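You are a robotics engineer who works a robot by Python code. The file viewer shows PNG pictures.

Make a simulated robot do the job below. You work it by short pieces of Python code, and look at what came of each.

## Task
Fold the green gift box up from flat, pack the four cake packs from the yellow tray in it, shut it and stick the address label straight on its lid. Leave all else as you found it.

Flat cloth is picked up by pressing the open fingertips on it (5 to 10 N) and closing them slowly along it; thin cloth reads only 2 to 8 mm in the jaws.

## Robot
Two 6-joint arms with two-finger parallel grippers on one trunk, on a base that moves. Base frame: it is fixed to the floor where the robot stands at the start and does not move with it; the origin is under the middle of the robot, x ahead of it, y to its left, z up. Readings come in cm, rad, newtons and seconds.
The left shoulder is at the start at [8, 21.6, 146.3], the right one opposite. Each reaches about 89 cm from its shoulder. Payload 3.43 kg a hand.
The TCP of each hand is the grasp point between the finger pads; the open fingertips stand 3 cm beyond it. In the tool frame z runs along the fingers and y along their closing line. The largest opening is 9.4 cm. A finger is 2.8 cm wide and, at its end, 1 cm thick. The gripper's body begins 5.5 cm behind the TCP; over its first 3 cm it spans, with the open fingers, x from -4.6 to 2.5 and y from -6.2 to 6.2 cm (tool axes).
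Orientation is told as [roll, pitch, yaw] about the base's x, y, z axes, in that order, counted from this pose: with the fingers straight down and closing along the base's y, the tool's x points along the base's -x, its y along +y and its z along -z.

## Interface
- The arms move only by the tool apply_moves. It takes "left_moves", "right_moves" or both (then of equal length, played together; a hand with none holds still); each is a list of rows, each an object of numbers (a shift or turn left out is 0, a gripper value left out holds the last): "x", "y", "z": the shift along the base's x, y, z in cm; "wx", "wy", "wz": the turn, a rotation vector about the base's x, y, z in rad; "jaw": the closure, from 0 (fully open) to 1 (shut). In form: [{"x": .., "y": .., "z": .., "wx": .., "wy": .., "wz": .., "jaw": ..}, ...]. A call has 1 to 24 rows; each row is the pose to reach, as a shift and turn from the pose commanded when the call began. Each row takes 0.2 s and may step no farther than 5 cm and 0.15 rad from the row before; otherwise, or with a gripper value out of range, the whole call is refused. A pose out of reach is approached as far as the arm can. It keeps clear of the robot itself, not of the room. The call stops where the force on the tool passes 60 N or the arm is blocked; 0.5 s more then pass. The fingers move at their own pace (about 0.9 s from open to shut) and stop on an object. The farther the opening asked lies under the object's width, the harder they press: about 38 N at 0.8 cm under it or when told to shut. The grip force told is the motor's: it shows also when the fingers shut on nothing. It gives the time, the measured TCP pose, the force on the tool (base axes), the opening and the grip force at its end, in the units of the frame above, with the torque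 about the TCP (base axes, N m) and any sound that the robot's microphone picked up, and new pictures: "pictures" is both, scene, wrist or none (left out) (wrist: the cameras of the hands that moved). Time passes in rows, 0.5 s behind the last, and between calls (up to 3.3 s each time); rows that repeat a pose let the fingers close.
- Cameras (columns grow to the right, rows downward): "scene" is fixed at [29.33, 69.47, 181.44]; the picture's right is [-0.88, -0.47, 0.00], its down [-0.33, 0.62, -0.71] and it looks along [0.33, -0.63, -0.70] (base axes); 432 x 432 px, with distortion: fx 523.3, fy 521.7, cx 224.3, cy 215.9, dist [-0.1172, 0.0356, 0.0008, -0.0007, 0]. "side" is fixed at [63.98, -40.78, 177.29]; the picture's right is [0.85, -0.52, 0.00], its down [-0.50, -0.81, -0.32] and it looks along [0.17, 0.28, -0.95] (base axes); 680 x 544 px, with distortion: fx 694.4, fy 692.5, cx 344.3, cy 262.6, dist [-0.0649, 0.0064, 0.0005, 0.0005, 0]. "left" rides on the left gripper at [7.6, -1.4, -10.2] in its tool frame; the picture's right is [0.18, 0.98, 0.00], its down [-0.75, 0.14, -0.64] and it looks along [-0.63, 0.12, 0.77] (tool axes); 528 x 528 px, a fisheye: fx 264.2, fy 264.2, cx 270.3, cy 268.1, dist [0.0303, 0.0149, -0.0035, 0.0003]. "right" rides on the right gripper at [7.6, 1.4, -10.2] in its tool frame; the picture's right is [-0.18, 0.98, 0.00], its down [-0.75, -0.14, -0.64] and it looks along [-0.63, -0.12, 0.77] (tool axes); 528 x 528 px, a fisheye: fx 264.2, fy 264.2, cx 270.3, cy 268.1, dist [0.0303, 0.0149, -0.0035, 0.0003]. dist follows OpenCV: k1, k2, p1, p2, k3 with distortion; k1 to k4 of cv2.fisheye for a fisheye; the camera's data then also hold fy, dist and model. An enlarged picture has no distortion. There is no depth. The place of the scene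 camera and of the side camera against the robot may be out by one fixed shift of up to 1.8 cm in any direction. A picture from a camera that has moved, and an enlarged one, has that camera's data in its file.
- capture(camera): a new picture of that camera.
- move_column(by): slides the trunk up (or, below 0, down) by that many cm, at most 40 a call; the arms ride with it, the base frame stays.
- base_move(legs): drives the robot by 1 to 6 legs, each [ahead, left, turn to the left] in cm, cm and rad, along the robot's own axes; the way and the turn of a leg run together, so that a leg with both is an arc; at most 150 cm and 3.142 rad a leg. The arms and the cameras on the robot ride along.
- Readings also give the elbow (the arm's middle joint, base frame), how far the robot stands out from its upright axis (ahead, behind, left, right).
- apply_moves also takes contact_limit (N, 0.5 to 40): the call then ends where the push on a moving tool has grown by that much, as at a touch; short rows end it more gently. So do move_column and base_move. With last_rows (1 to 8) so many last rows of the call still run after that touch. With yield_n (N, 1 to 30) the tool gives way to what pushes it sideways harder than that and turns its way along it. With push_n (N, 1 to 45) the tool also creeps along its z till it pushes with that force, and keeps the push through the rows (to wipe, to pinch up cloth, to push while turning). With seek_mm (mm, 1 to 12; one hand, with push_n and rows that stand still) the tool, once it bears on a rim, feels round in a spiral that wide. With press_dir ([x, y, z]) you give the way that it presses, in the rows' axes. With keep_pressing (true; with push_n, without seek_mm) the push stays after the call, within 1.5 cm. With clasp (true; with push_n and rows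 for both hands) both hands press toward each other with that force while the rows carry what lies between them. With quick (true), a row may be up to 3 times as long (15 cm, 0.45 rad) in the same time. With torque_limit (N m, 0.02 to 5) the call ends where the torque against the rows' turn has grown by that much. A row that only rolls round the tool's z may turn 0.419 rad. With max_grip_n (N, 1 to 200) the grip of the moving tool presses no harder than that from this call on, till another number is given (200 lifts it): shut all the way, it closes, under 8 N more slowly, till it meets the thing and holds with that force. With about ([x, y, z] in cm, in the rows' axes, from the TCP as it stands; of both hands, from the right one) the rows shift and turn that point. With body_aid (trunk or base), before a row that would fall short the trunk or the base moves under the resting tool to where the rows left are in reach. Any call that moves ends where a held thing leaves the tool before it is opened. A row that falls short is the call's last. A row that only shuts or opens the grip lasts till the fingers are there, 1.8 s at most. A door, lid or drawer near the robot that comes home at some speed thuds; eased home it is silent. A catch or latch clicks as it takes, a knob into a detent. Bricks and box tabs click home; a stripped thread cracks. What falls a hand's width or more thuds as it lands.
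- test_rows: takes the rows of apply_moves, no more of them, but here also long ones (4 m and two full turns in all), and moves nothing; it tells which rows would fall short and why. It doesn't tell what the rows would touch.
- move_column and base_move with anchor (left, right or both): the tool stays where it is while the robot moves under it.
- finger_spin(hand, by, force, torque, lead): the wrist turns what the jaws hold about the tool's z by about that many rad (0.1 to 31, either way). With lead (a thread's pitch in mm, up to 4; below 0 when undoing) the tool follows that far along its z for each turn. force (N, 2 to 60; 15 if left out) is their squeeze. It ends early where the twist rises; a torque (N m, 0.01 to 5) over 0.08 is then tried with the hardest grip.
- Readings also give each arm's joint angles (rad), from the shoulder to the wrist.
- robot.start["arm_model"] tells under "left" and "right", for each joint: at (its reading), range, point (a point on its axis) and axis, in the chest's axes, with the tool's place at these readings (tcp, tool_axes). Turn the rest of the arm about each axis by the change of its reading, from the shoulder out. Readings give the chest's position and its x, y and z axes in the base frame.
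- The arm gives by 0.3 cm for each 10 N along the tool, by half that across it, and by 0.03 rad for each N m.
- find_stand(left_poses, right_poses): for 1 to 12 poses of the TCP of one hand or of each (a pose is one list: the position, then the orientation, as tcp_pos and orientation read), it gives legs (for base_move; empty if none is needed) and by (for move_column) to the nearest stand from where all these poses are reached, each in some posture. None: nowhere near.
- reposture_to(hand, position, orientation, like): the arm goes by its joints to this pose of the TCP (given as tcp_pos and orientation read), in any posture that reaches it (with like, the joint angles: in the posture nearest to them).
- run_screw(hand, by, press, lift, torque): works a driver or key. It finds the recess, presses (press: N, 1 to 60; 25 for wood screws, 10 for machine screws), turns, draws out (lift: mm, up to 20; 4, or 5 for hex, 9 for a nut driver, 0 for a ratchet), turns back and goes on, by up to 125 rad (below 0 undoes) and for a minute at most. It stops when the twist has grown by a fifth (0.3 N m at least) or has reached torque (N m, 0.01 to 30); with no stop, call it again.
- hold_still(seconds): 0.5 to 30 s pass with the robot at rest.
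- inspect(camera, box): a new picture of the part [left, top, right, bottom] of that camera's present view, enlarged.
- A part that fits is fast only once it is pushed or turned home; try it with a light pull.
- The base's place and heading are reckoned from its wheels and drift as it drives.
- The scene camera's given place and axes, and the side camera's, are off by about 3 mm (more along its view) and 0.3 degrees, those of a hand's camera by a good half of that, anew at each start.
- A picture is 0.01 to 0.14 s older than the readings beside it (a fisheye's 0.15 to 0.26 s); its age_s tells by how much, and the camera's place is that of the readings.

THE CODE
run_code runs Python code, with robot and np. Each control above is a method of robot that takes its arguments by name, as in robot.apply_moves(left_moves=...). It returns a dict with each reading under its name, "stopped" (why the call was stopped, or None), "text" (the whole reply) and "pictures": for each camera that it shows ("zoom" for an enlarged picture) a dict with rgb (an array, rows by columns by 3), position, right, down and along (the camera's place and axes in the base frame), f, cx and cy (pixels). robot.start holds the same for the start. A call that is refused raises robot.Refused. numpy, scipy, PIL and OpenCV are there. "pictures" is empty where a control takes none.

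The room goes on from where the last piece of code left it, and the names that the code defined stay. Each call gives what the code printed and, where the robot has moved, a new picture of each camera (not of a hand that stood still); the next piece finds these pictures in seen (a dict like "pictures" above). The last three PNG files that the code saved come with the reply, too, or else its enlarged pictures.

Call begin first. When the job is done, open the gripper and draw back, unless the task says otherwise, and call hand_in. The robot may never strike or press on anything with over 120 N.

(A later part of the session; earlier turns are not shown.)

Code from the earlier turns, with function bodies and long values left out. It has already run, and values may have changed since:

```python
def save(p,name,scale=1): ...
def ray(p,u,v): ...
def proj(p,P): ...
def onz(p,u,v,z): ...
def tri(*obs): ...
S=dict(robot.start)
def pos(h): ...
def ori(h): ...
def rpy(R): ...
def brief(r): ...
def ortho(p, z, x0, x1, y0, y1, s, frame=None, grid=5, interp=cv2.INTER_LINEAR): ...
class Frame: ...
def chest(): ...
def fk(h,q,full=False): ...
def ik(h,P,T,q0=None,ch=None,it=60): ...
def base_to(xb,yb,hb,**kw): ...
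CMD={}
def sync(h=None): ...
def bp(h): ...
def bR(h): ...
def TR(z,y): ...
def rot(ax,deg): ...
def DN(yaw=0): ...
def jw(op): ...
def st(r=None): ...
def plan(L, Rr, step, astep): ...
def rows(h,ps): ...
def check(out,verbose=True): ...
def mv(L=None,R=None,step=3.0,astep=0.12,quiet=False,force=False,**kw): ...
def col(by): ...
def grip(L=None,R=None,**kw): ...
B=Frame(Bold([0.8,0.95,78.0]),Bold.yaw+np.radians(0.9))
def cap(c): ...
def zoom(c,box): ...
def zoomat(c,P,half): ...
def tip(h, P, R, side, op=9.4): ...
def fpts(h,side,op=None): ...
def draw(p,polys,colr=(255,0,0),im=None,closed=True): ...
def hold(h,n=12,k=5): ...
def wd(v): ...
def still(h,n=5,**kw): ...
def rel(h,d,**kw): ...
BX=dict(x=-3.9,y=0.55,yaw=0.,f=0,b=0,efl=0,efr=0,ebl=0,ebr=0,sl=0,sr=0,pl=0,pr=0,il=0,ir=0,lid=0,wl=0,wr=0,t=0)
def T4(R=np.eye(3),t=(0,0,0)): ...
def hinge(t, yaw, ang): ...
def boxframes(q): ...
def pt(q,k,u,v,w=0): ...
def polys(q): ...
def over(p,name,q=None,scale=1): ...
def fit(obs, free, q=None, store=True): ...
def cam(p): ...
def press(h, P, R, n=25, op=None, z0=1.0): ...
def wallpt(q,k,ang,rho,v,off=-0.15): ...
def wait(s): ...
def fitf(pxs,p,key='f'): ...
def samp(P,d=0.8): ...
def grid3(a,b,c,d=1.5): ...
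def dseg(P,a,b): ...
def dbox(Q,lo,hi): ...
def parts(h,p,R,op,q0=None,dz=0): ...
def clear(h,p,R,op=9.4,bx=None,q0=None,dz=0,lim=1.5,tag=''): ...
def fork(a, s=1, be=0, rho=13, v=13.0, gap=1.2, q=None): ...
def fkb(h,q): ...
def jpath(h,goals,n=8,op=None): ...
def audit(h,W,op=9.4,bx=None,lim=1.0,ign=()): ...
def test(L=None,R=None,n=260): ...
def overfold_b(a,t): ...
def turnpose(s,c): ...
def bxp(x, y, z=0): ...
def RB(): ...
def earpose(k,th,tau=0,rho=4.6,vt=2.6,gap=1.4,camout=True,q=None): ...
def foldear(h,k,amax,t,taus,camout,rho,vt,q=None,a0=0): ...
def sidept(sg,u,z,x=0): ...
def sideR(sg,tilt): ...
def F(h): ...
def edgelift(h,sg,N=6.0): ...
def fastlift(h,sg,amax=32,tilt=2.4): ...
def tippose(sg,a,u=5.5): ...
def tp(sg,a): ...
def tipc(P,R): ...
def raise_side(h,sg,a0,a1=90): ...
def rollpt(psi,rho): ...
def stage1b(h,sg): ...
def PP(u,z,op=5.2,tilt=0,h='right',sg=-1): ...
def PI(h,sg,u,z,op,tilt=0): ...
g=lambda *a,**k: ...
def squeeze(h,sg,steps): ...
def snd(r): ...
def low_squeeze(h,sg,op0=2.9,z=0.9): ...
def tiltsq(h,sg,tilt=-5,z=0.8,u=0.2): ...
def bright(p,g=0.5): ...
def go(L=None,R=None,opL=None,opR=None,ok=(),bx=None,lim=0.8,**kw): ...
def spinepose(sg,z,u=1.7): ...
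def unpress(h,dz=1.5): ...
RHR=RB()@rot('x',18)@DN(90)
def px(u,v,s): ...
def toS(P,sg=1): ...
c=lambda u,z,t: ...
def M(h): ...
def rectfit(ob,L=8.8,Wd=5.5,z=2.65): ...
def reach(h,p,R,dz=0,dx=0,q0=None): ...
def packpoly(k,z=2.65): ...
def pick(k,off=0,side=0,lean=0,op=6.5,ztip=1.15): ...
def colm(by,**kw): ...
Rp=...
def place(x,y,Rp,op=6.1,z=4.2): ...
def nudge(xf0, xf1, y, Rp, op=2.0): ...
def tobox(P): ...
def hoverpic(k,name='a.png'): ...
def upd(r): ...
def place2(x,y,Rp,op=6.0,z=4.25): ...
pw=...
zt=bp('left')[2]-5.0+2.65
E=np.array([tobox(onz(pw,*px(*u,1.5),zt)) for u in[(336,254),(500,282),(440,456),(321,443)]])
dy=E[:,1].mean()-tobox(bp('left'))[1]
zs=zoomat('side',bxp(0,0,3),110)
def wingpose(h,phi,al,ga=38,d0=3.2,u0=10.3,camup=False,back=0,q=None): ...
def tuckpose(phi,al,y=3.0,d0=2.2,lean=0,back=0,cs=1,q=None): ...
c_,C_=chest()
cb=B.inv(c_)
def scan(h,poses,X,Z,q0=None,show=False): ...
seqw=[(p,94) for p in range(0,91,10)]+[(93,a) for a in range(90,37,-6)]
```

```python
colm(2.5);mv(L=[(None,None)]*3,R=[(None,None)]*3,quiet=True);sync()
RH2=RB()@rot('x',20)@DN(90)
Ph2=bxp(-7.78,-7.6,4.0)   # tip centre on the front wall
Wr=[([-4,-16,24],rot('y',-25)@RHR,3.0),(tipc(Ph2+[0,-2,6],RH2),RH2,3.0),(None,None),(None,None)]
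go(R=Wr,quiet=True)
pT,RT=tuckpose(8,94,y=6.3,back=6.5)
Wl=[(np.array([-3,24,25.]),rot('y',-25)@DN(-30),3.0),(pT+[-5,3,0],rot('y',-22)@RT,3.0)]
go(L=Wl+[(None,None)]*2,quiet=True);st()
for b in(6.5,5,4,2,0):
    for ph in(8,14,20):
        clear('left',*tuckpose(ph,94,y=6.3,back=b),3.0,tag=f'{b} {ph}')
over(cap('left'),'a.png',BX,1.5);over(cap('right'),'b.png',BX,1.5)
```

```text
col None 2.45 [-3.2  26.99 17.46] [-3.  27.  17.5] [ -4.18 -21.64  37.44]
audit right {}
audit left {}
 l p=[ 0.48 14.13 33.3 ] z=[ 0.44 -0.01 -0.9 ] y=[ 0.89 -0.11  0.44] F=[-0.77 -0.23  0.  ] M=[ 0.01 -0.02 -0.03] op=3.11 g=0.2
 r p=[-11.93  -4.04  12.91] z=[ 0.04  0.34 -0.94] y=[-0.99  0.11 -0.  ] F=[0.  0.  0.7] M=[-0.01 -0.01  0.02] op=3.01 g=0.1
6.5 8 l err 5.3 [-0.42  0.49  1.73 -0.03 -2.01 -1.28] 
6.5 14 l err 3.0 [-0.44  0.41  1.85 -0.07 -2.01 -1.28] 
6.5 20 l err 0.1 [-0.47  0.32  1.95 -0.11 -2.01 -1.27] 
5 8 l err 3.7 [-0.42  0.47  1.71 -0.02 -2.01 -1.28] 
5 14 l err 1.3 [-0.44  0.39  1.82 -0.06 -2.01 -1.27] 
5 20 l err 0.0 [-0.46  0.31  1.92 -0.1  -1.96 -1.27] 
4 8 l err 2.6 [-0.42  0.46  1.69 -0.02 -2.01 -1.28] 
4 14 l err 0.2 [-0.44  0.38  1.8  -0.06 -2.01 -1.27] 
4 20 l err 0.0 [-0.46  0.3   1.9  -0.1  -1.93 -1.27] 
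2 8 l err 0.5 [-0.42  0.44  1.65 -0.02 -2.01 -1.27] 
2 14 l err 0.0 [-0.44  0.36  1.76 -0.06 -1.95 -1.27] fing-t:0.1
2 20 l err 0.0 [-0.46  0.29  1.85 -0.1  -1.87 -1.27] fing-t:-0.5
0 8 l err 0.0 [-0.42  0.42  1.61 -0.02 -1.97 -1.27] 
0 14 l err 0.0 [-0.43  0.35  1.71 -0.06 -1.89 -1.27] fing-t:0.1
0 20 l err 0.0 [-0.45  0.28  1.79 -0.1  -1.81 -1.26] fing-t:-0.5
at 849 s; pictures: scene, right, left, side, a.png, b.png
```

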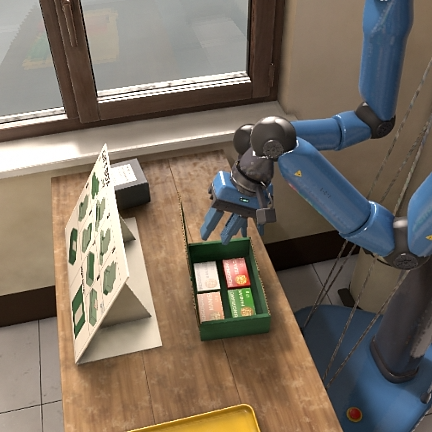

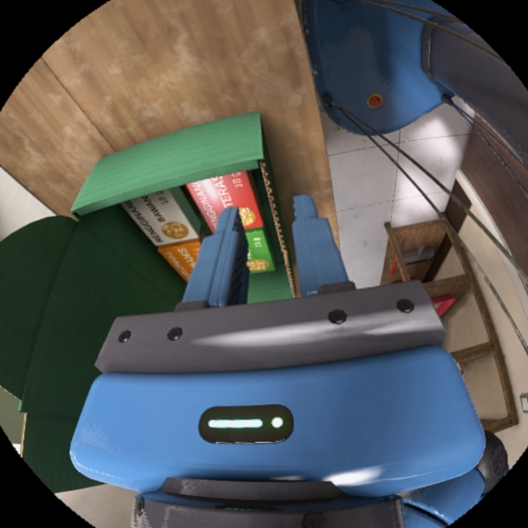

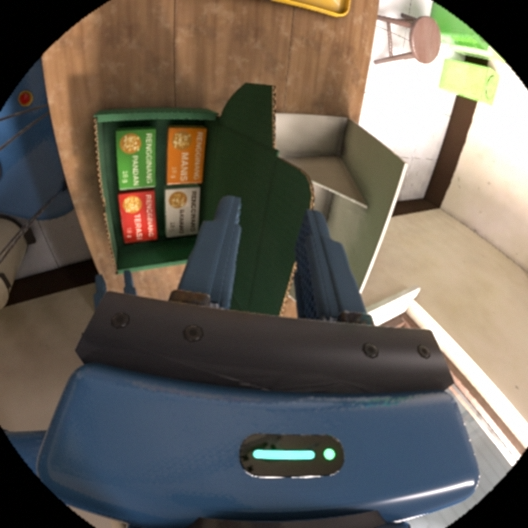

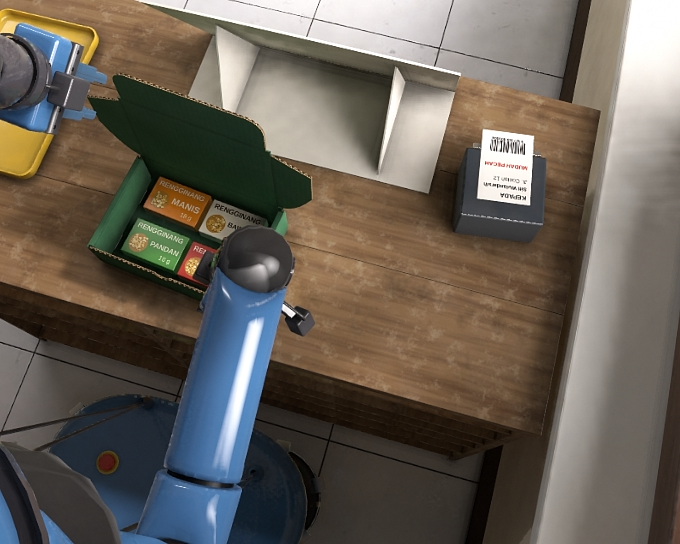

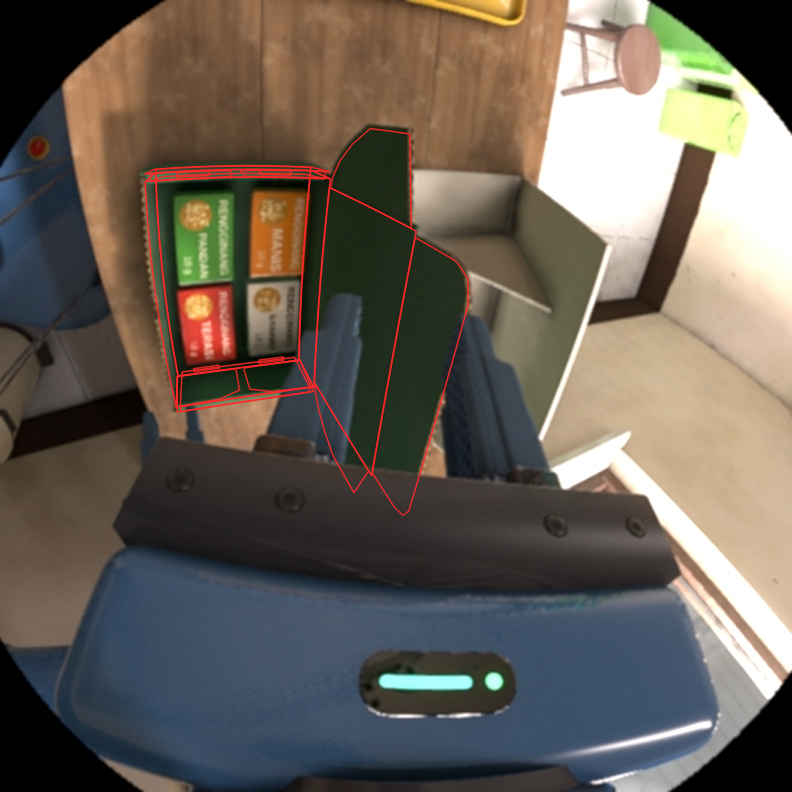

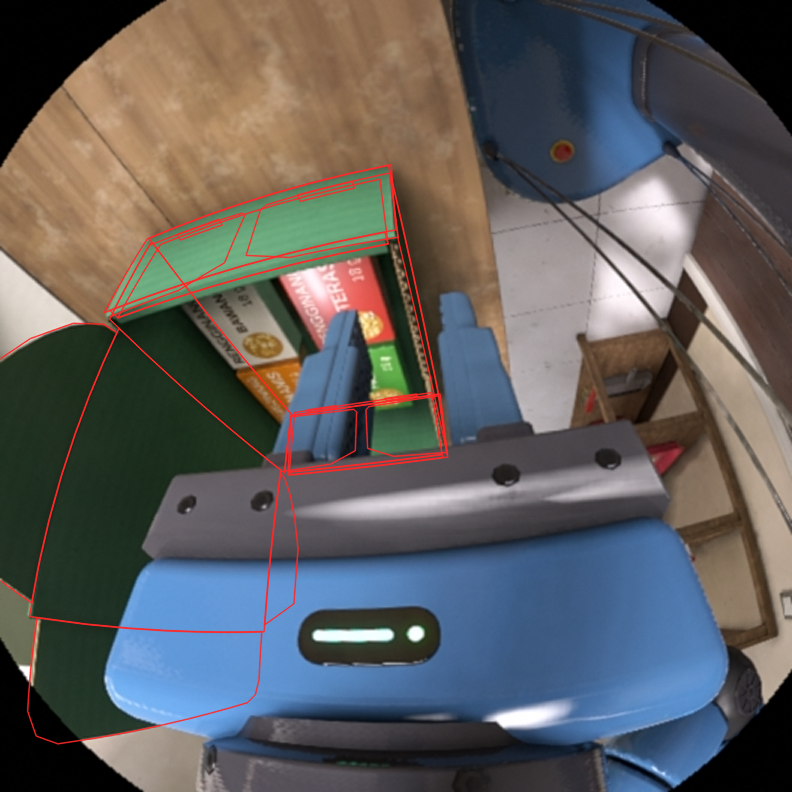

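```python
r=mv(R=[(tipc(Ph2+[0,-1.1,3.3],RH2),RH2,3.0),(tipc(Ph2,RH2),RH2,3.0),(None,None)],step=1.0,contact_limit=5,quiet=True)
if r['stopped'] is None:
    r=mv(R=[(None,None,0)]+[(None,None)]*5,max_grip_n=30,quiet=True);print('holder',S['right_opening'],S['right_grip_force'],F('right'))
    def tpz(ph,b,dx=0,op=4.5):
        p,R=tuckpose(ph,94,y=6.3,back=b);return (p+RB()@[dx,0,0],R,op)
    W=[tpz(21,5.2,1.6),tpz(15,3,0.9),tpz(10,1,0.4),tpz(8,0,0.3),(None,None),(None,None)]
    go(L=W,step=1.0,quiet=True)
    st();over(cap('left'),'a.png',BX,1.5)
    print(test(L=[tuckpose(p,94,y=6.3) for p in range(15,101,10)],n=600)[:0])
```

```text
holder 0.61 29.2 [0.3  1.92 1.  ]
audit left {}
 l p=[ 5.96 11.11 26.6 ] z=[ 0.07 -0.   -1.  ] y=[ 0.99 -0.11  0.07] F=[-0.05 -0.78 -0.3 ] M=[-0.01 -0.05  0.01] op=4.48 g=0.1
 r p=[-11.87  -2.03   6.8 ] z=[ 0.04  0.34 -0.94] y=[-0.99  0.11 -0.  ] F=[ 0.08 -0.35  0.5 ] M=[-0.04  0.01  0.04] op=0.61 g=29.8
every row is in reach
at 858 s; pictures: scene, right, left, side, a.png
```

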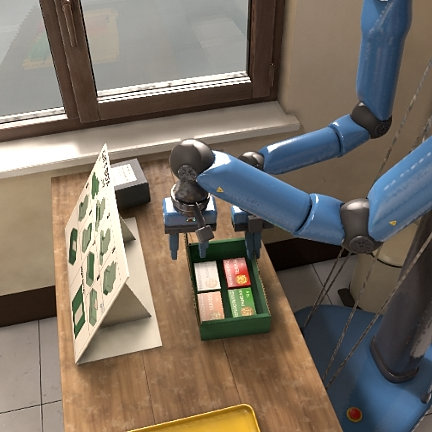

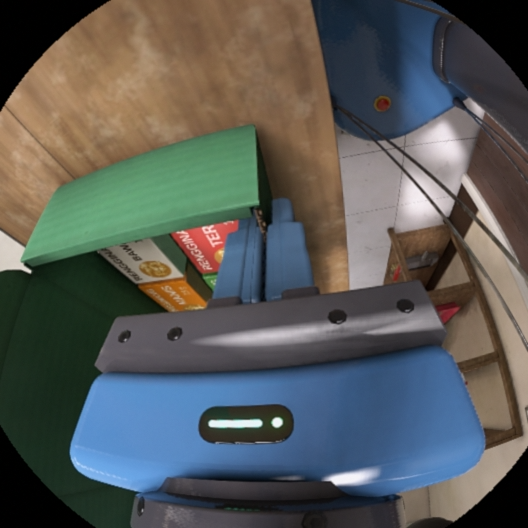

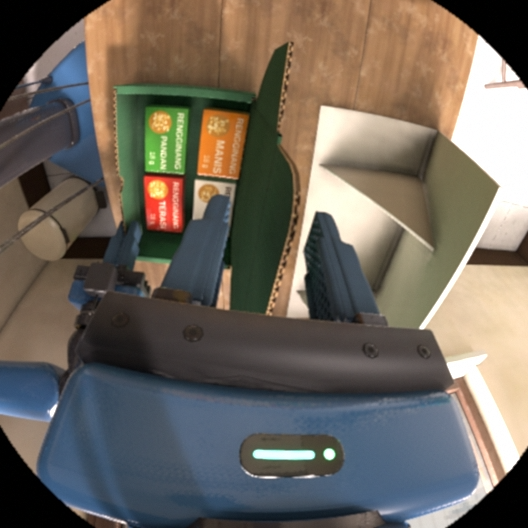

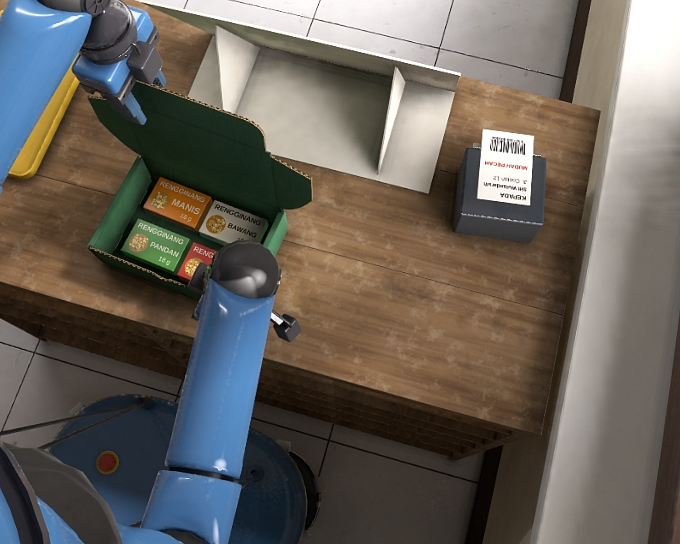

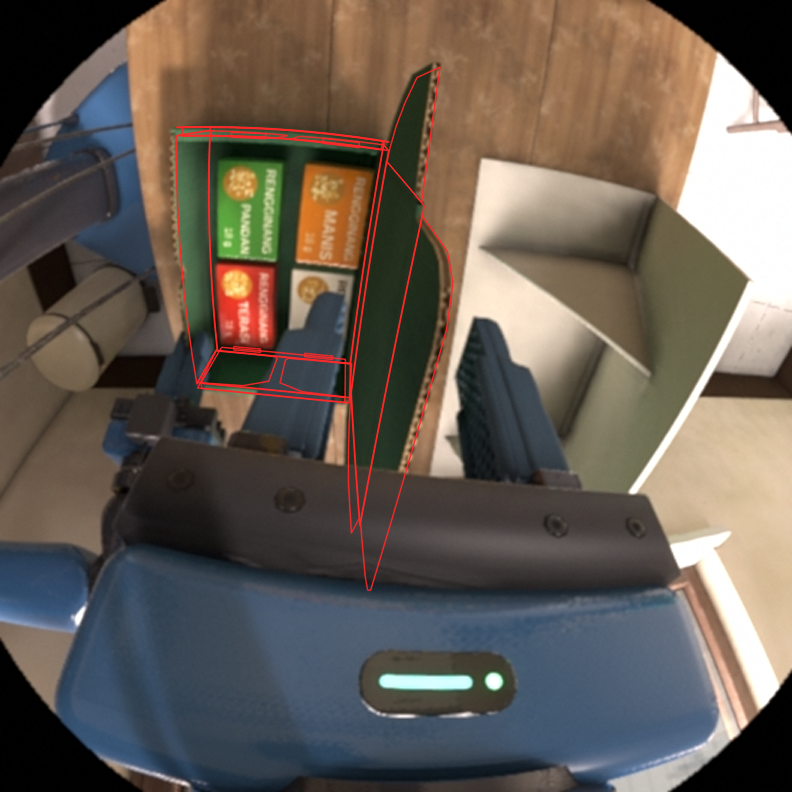

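```python
TP=lambda ph,op=None,b=0:(*tuckpose(ph,94,y=6.3,back=b),op)
mv(L=[TP(8,0.85)]+[(None,None)]*4,quiet=True,max_grip_n=15);print(S['left_opening'],S['left_grip_force'],F('left'))
for a0,a1 in[(14,44),(50,74),(80,102)]:
    r=mv(L=[TP(p) for p in np.linspace(a0,a1,6)],astep=0.12,quiet=True);print(a1,F('left'),M('left'),S['left_opening'],S['left_grip_force'],F('right'),r['stopped'])
    if r['stopped'] or np.linalg.norm(F('left'))>15:break
else:
    zc=cap('scene');q=dict(BX);q['t']=98;over(zc,'a.png',q,2)
    r=mv(L=[TP(p) for p in (95,88,81,74,68,63)]+[(None,None)],quiet=True);print(F('left'),M('left'))
    r=mv(L=[TP(63,3.5)]+[(None,None)]*3,quiet=True)
    q['t']=62;over(cap('left'),'c.png',q,1.5);over(zoomat('scene',pt(BX,'t',0,0),70),'b.png',q,2)
```

```text
2.11 0.0 [-0.28 -0.15  0.2 ]
44 [-2.42 -2.12  2.  ] [ 0.06  0.24 -0.04] 0.81 8.5 [1.66 1.46 1.2 ] None
74 [-1.58 -1.53  2.4 ] [0.07 0.15 0.07] 0.82 6.2 [1.6  0.96 0.5 ] None
102 [-0.59  0.97  3.2 ] [-0.03 -0.01  0.07] 0.77 3.1 [0.68 0.87 0.6 ] None
[0.27 0.57 0.3 ] [-0.01  0.04 -0.06]
at 869 s; pictures: scene, left, side, a.png, c.png, b.png
```

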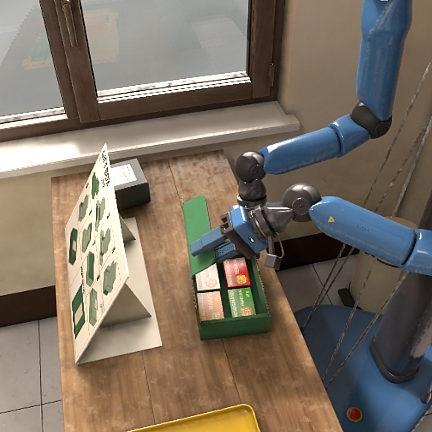

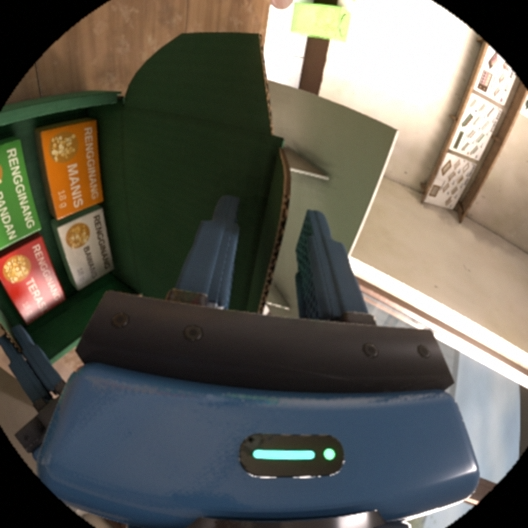

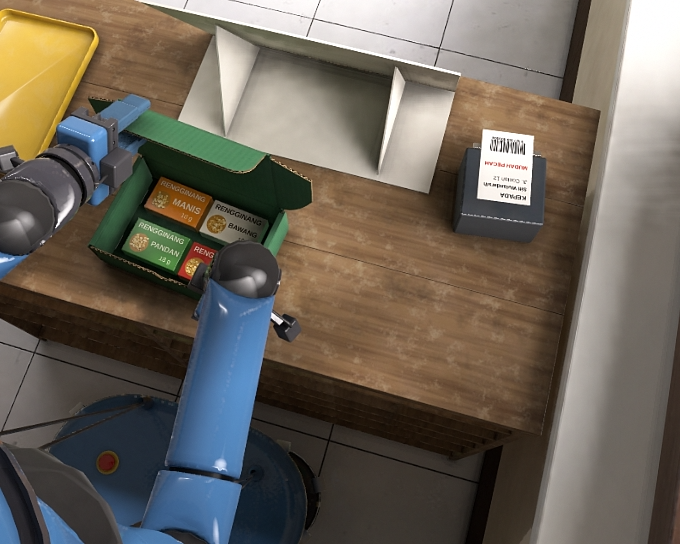

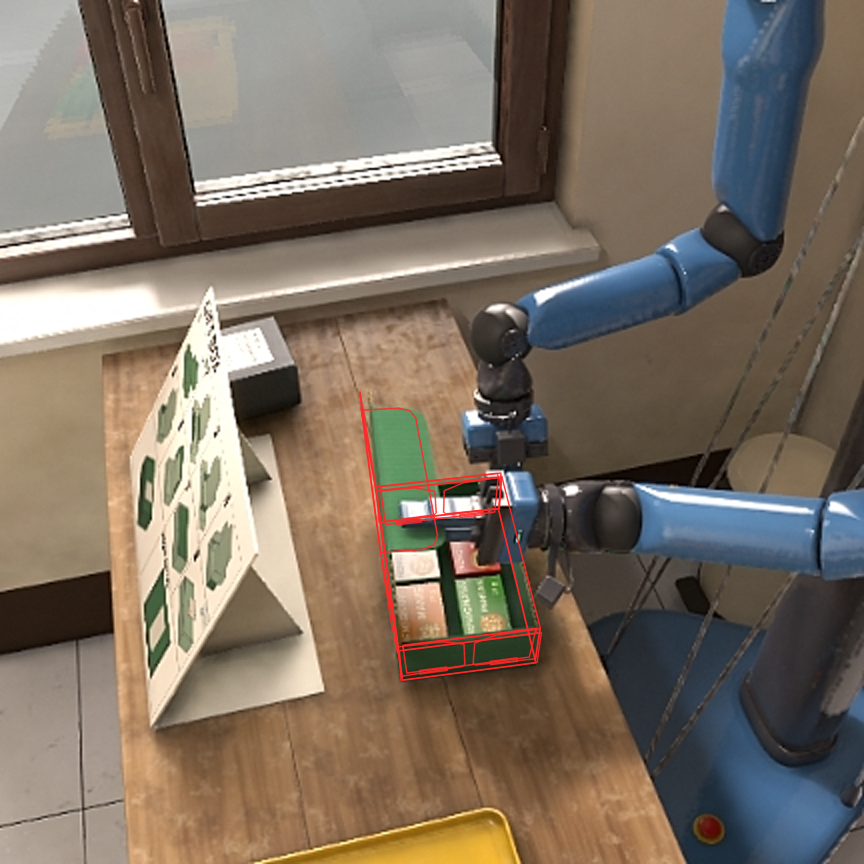

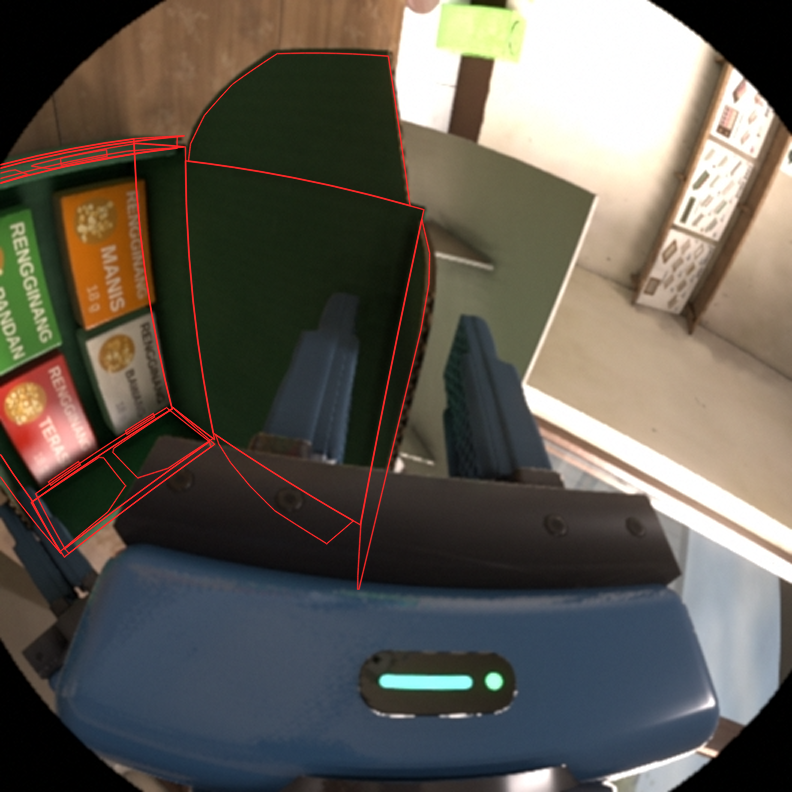

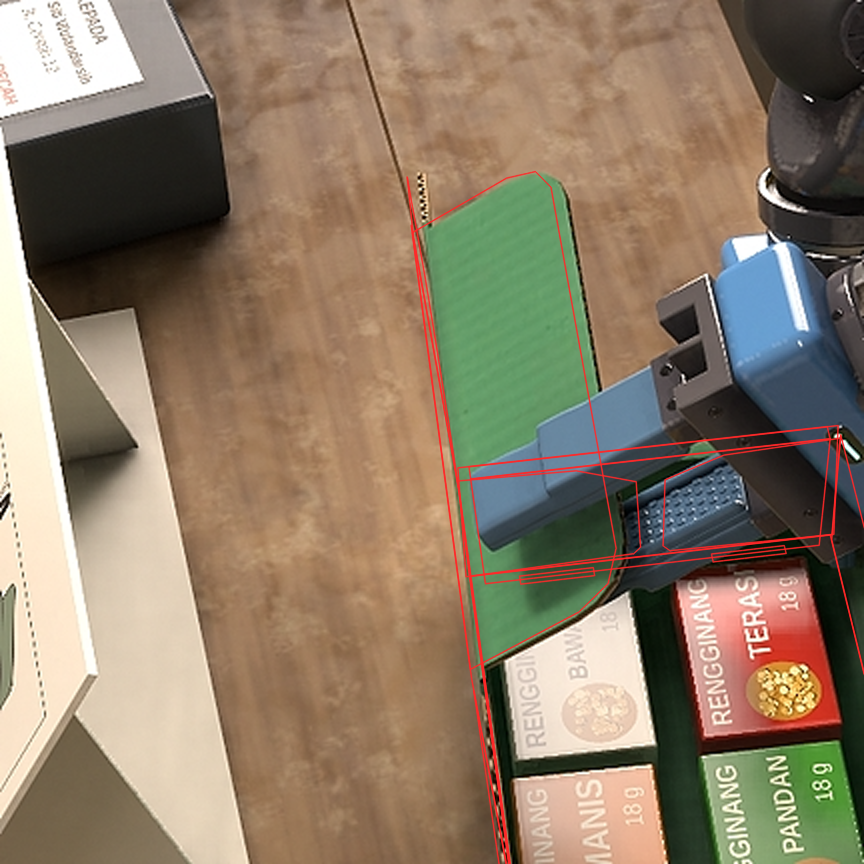

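```python
BX.update(t=62,lid=-1)
mv(L=[TP(63,3.5,6.5)],R=[(None,None,3.0),(None,None),(None,None),(None,None)],quiet=True,max_grip_n=200)
mv(R=[(tipc(Ph2+[0,-2,6],RH2),RH2,3.0)],quiet=True,step=1.5)
AL=93
pl_,Rl_=wingpose('left',0,AL,back=6);pr_,Rr_=wingpose('right',0,AL,back=6)
Wl=jpath('left',[(pl_+[-7,1,2],rot('y',-15)@Rl_),(pl_,Rl_)],n=5,op=3.0)
Wr=jpath('right',[(pr_+[-8,-1,-2],rot('y',-10)@Rr_),(pr_,Rr_)],n=5,op=3.0)
go(L=Wl+[(None,None)]*3,R=Wr+[(None,None)]*3,quiet=True);st();print(CMD['left'][0],CMD['right'][0])
pa=cap('left');pb=cap('right');over(pa,'a.png',BX,1.5);over(pb,'b.png',BX,1.5);zs=zoomat('side',bxp(5,0,12),170);over(bright(zs,0.7),'c.png',BX,1.5)
```

```text
audit left {'fing-t': (0.0, 1)}
audit right {}
Traceback (most recent call last):
  File "code147", line 8, in <module>
    go(L=Wl+[(None,None)]*3,R=Wr+[(None,None)]*3,quiet=True);st();print(CMD['left'][0],CMD['right'][0])
    ~~^^^^^^^^^^^^^^^^^^^^^^^^^^^^^^^^^^^^^^^^^^^^^^^^^^^^^^
  File "code85", line 10, in go
    if bad: raise RuntimeError(f'audit {bad}')
            ^^^^^^^^^^^^^^^^^^^^^^^^^^^^^^^^^^
RuntimeError: audit {'fing-t': (0.0, 1)}
at 871 s; pictures: scene, right, left, side
```

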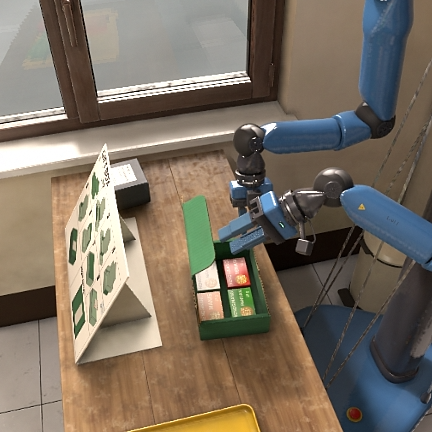

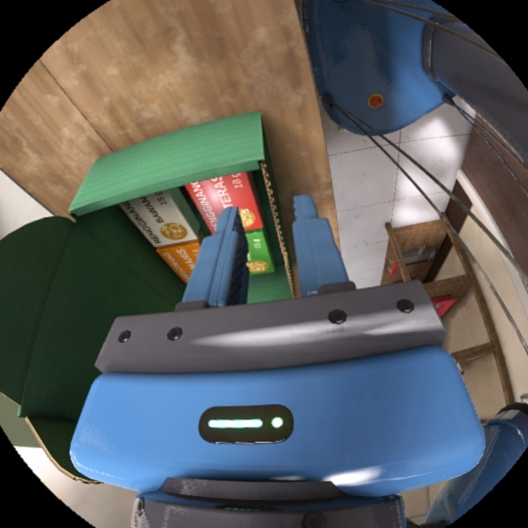

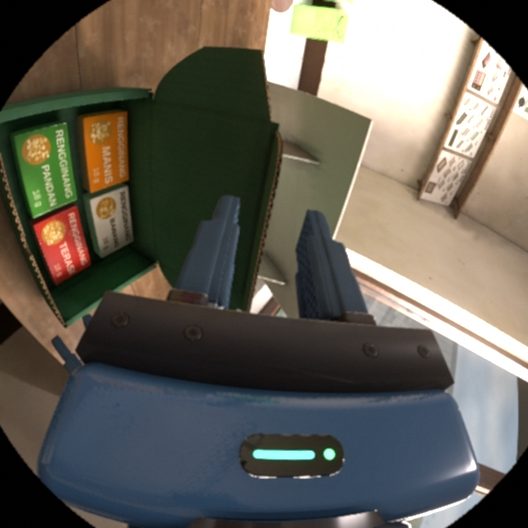

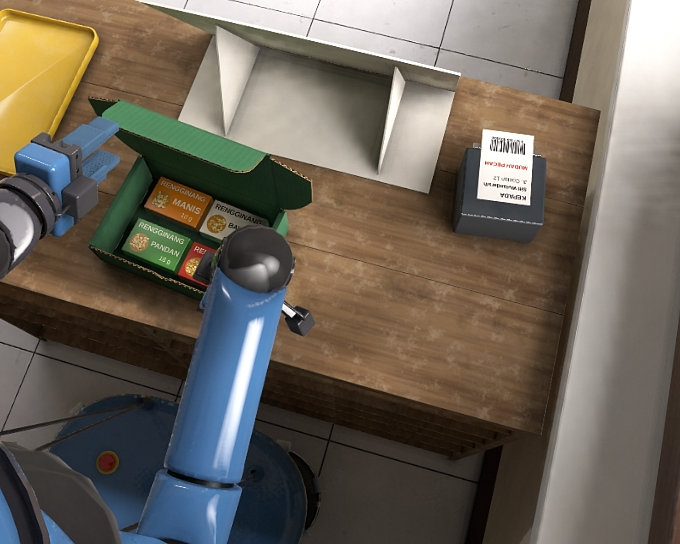

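```python
go(L=[(CMD['left'][0]+[-1.5,10,0],None,3.0)],quiet=True)
Wl=jpath('left',[(pl_+[-7,1,2],rot('y',-15)@Rl_),(pl_,Rl_)],n=5,op=3.0)
go(L=Wl+[(None,None)]*3,R=Wr+[(None,None)]*3,quiet=True);st();print(CMD['left'][0],CMD['right'][0])
pa=cap('left');pb=cap('right');over(pa,'a.png',BX,1.5);over(pb,'b.png',BX,1.5);zs=zoomat('side',bxp(5,0,12),170);over(bright(zs,0.7),'c.png',BX,1.5)
```

```text
audit left {}
audit left {}
audit right {}
 l p=[ 7.46 24.16 24.11] z=[-0.1  -0.61 -0.79] y=[ 0.99 -0.1  -0.05] F=[ 0.37 -0.63 -0.5 ] M=[-0.01  0.02  0.04] op=3.04 g=0.1
 r p=[  3.26 -14.53  23.99] z=[ 0.03  0.62 -0.79] y=[-0.99  0.11  0.05] F=[-0.85  0.12  0.8 ] M=[-0.02  0.02 -0.01] op=3.02 g=0.1
[ 7.57 24.06 24.01] [  3.37 -14.59  24.01]
at 877 s; pictures: scene, right, left, side, a.png, b.png, c.png
```

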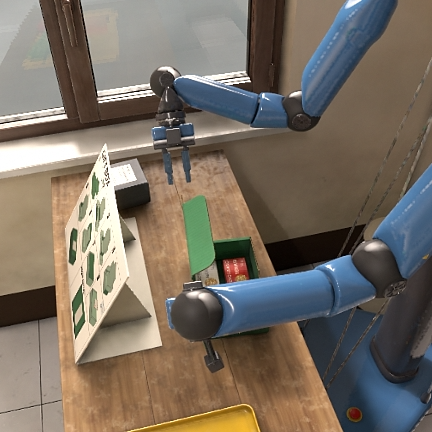

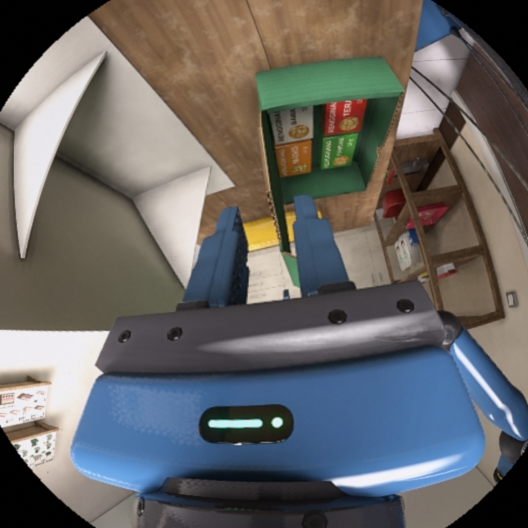

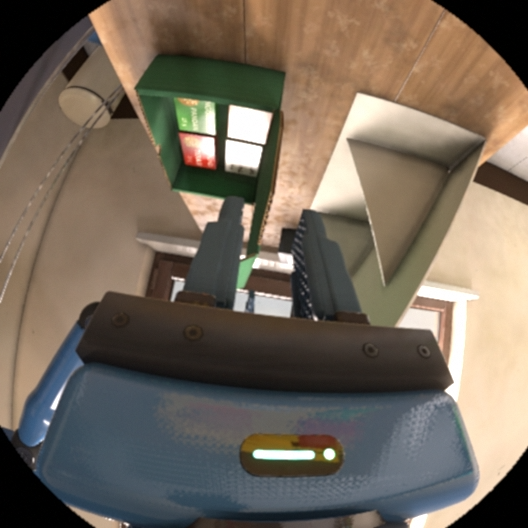

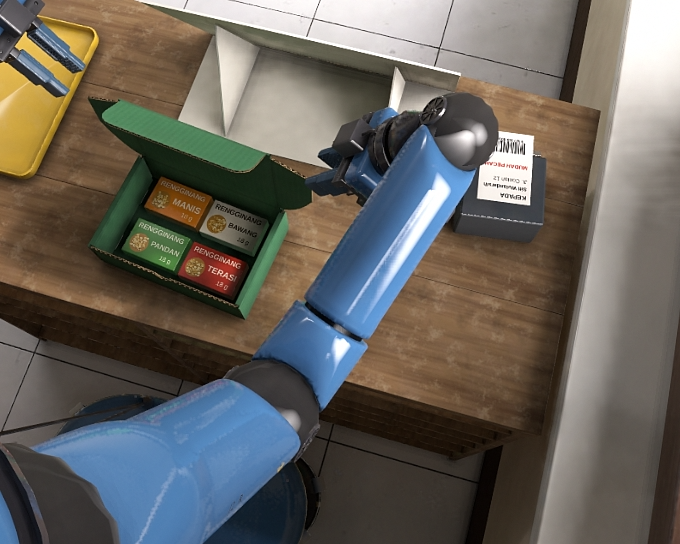

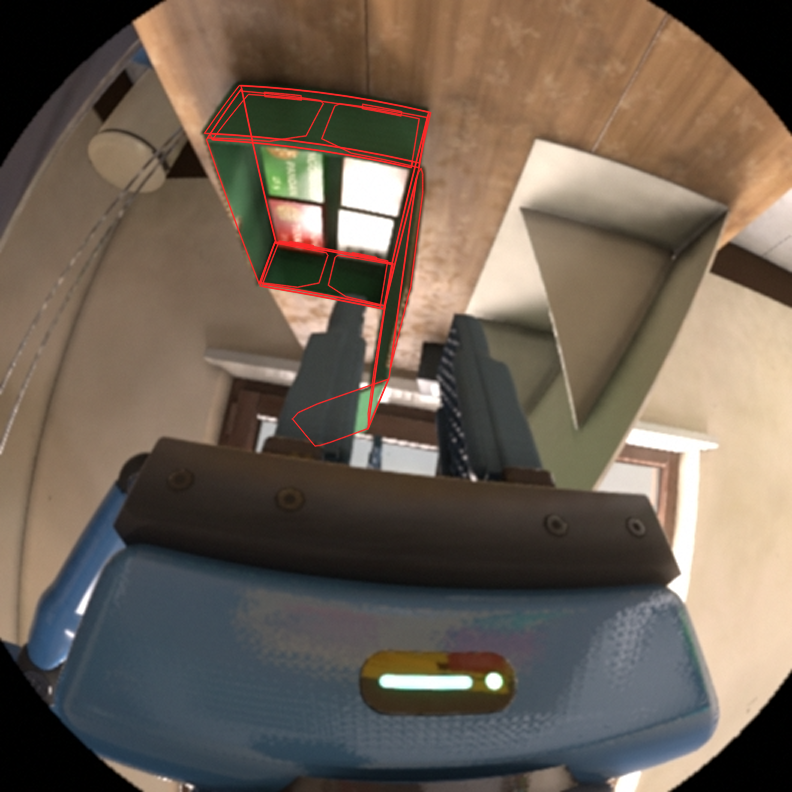

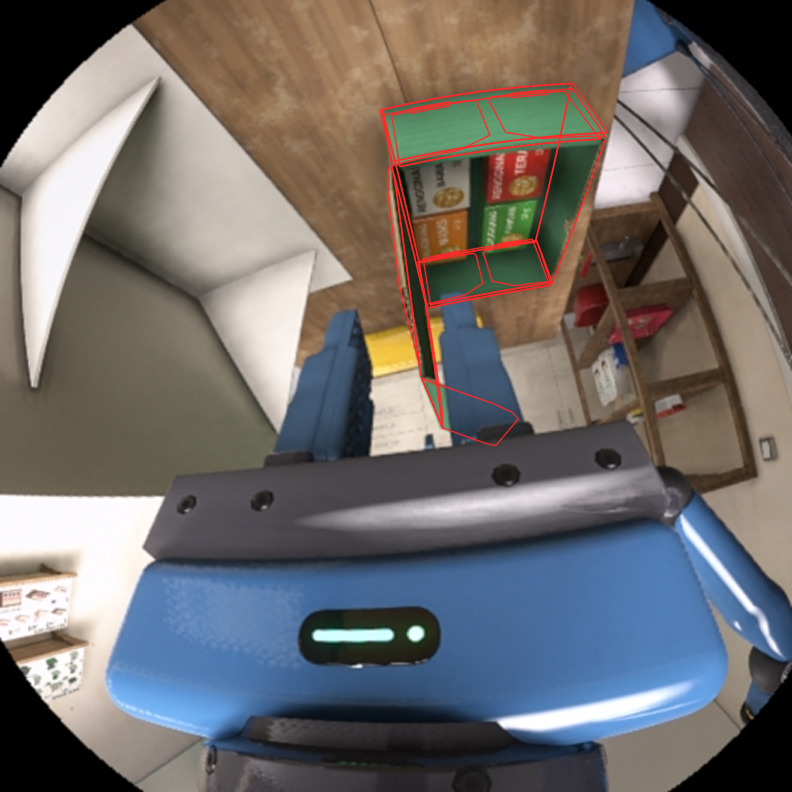

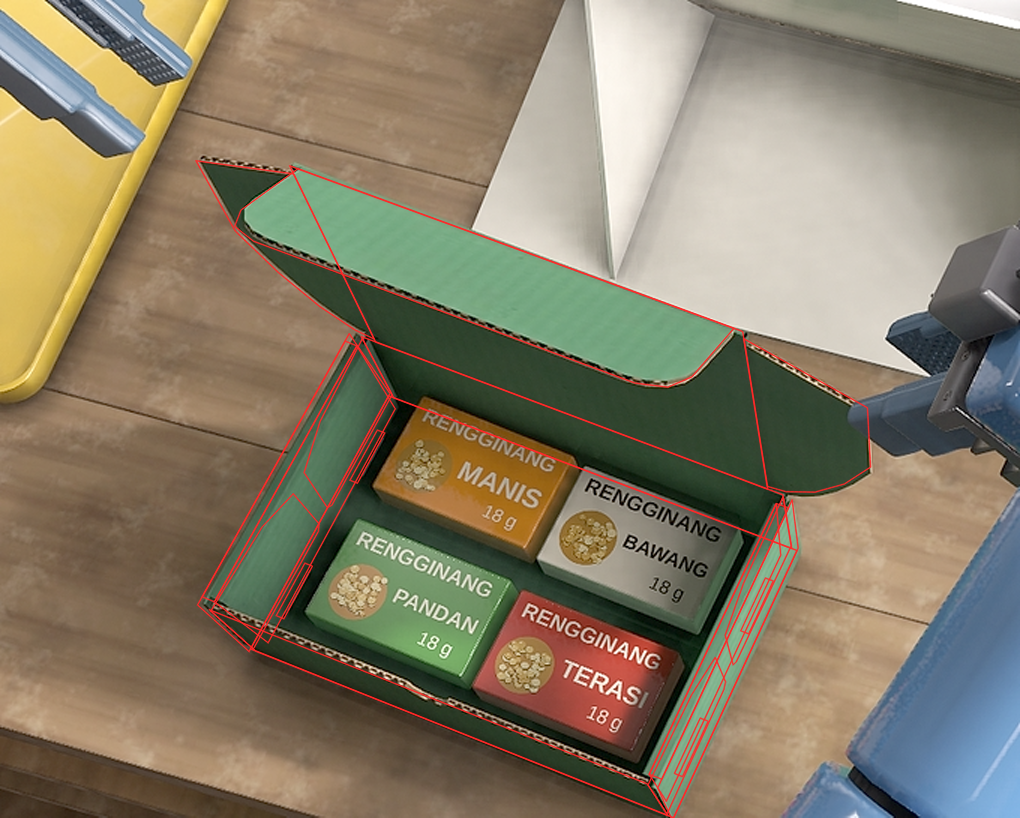

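```python
sync()
go(L=[(*wingpose('left',0,AL),3.0),(None,None),(None,None)],R=[(*wingpose('right',0,AL),3.0),(None,None),(None,None)],quiet=True,step=1.5)
st();print(CMD['left'][0],CMD['right'][0])
seqw=[(p,AL) for p in range(10,91,10)]+[(94,a) for a in range(90,35,-6)]
test(L=[wingpose('left',p,a) for p,a in seqw],R=[wingpose('right',p,a) for p,a in seqw],n=900)
for p,a in[(45,AL),(94,AL),(94,60),(94,44),(94,40),(94,37)]:
    q=dict(BX);q.update(wl=p,wr=p,lid=92-a)
    for h in('left','right'):clear(h,*wingpose(h,p,a),0.7,bx=q,tag=f'{p} {a}')
```

```text
audit left {}
audit right {}
 l p=[ 7.01 20.35 19.38] z=[-0.11 -0.61 -0.79] y=[ 0.99 -0.11 -0.05] F=[ 0.36 -0.34  0.1 ] M=[-0.05  0.03 -0.02] op=3.04 g=0.1
 r p=[  3.61 -10.79  19.4 ] z=[ 0.02  0.62 -0.79] y=[-0.99  0.11  0.05] F=[-0.68 -1.15  0.3 ] M=[ 0.   -0.01  0.  ] op=3.02 g=0.1
[ 6.93 20.41 19.29] [  3.52 -10.9   19.29]
every row is in reach
45 93 l err 0.0 [-0.05  0.01  1.81  0.48 -1.42 -0.81] 
45 93 r err 0.0 [ 0.15 -0.12  1.95  0.47 -1.42 -0.79] 
94 93 l err 0.0 [-0.47 -0.07  1.91 -0.25 -1.28  0.43] body-t:1.1
94 93 r err 0.0 [-0.34 -0.18  2.02 -0.3  -1.3   0.52] body-t:1.1
94 60 l err 0.0 [-0.7  -0.37  1.74 -1.19 -0.63  1.42] body-t:1.1
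94 60 r err 0.0 [-0.68 -0.45  1.79 -1.26 -0.81  1.56] body-t:1.1
94 44 l err 0.0 [-0.8  -0.33  1.4   1.2   0.8  -0.92] body-t:1.1
94 44 r err 0.0 [-0.83 -0.39  1.44  1.36  1.01 -0.97] body-t:1.1
94 40 l err 0.0 [-0.82 -0.3   1.29  1.07  0.89 -0.77] body-t:1.1 cam-table:1.2
94 40 r err 0.0 [-0.86 -0.35  1.33  1.26  1.09 -0.86] body-t:1.1
94 37 l err 34.8 [-0.85 -0.44  1.26  2.86 -0.64 -3.  ] body-t:1.1 cam-table:0.0
94 37 r err 41.6 [-0.84 -0.57  1.3   2.86 -0.71 -3.  ] body-t:1.1 cam-table:1.4
at 878 s; pictures: scene, right, left, side
```

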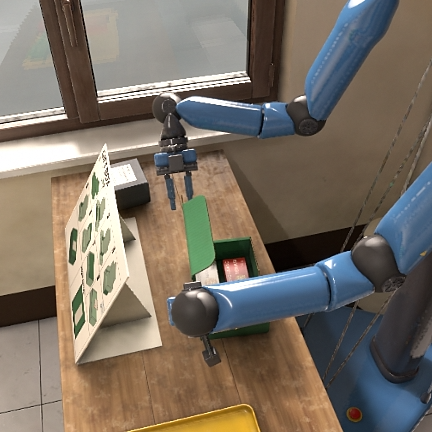

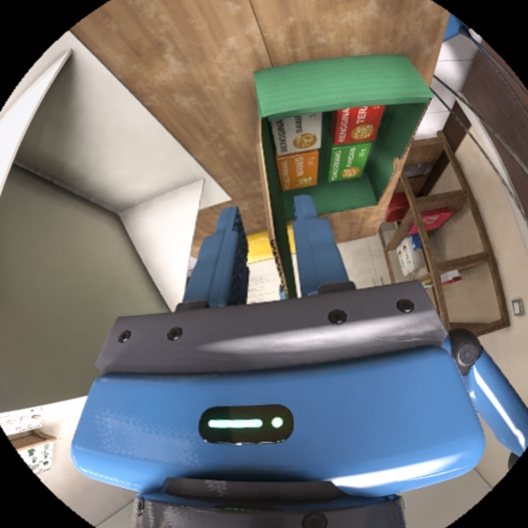

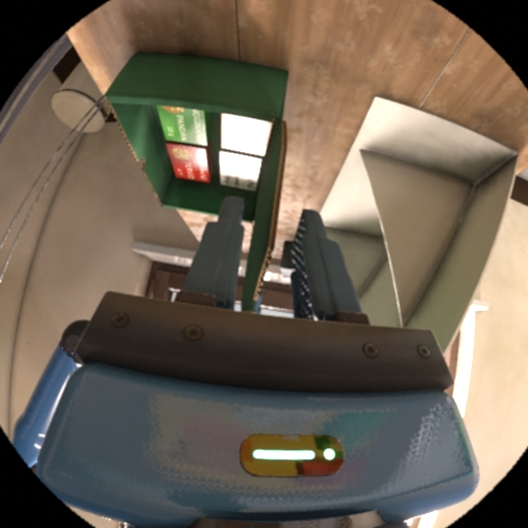

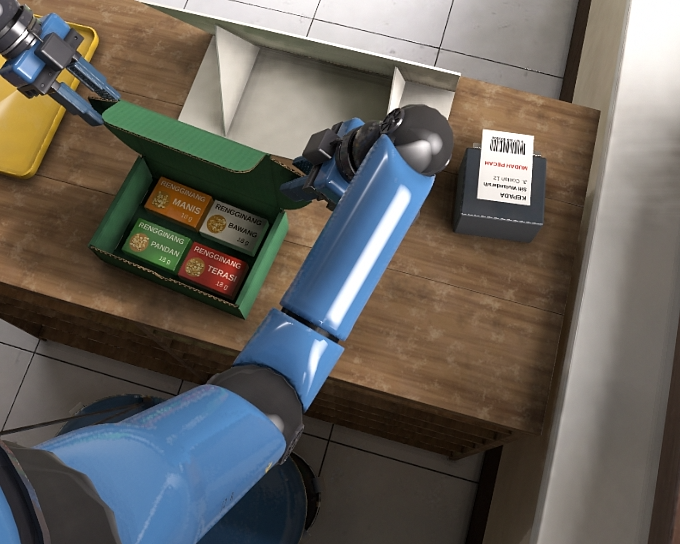

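```python
r=mv(L=[(None,None,0)]+[(None,None)]*7,R=[(None,None,0)]+[(None,None)]*7,max_grip_n=15,quiet=True);st(r)
def both(seq,tail=0,dz=0):
    L=[(wingpose('left',p,a)[0]+[0,0,dz],wingpose('left',p,a)[1]) for p,a in seq]+[(None,None)]*tail
    R=[(wingpose('right',p,a)[0]+[0,0,dz],wingpose('right',p,a)[1]) for p,a in seq]+[(None,None)]*tail
    r=mv(L=L,R=R,quiet=True,astep=0.11);print(seq[-1],F('left'),M('left'),F('right'),M('right'),S['left_opening'],S['right_opening'],r['stopped'],snd(r))
    return r['stopped'] is None and max(np.linalg.norm(F('left')),np.linalg.norm(F('right')))<16
ok=True
for a0,a1 in[(5,30),(35,60),(65,94)]:
    ok=ok and both([(p,AL) for p in np.linspace(a0,a1,6)])
mv(L=[(None,None)]*2,R=[(None,None)]*2,quiet=True)
q=dict(BX);q.update(wl=94,wr=94)
over(cap('left'),'a.png',q,1.5);over(cap('right'),'b.png',q,1.5)
```

```text
t=881.9 stop=None
 l p=[ 7.02 20.4  19.39] z=[-0.11 -0.61 -0.79] y=[ 0.99 -0.11 -0.05] F=[0.48 2.98 1.2 ] M=[-0.02 -0.01  0.02] op=0.26 g=16.8
 r p=[  3.74 -10.95  19.43] z=[ 0.02  0.62 -0.79] y=[-0.99  0.11  0.05] F=[-0.94 -4.2   0.5 ] M=[0.01 0.06 0.04] op=0.25 g=13.3
(np.float64(30.0), 93) [-0.15  2.9  -0.5 ] [-0.01  0.01 -0.07] [-0.6 -3.7 -2. ] [0.06 0.08 0.05] 0.26 0.25 None []
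(np.float64(60.0), 93) [0.81 3.91 0.1 ] [0.13 0.02 0.06] [-0.78 -4.9   0.6 ] [ 0.06 -0.05 -0.05] 0.26 0.25 None []
(np.float64(94.0), 93) [0.05 0.64 2.5 ] [ 0.09 -0.12  0.01] [-0.61 -3.55  0.7 ] [-0.04 -0.02 -0.05] 0.26 0.25 None []
at 887 s; pictures: scene, right, left, side, a.png, b.png
```

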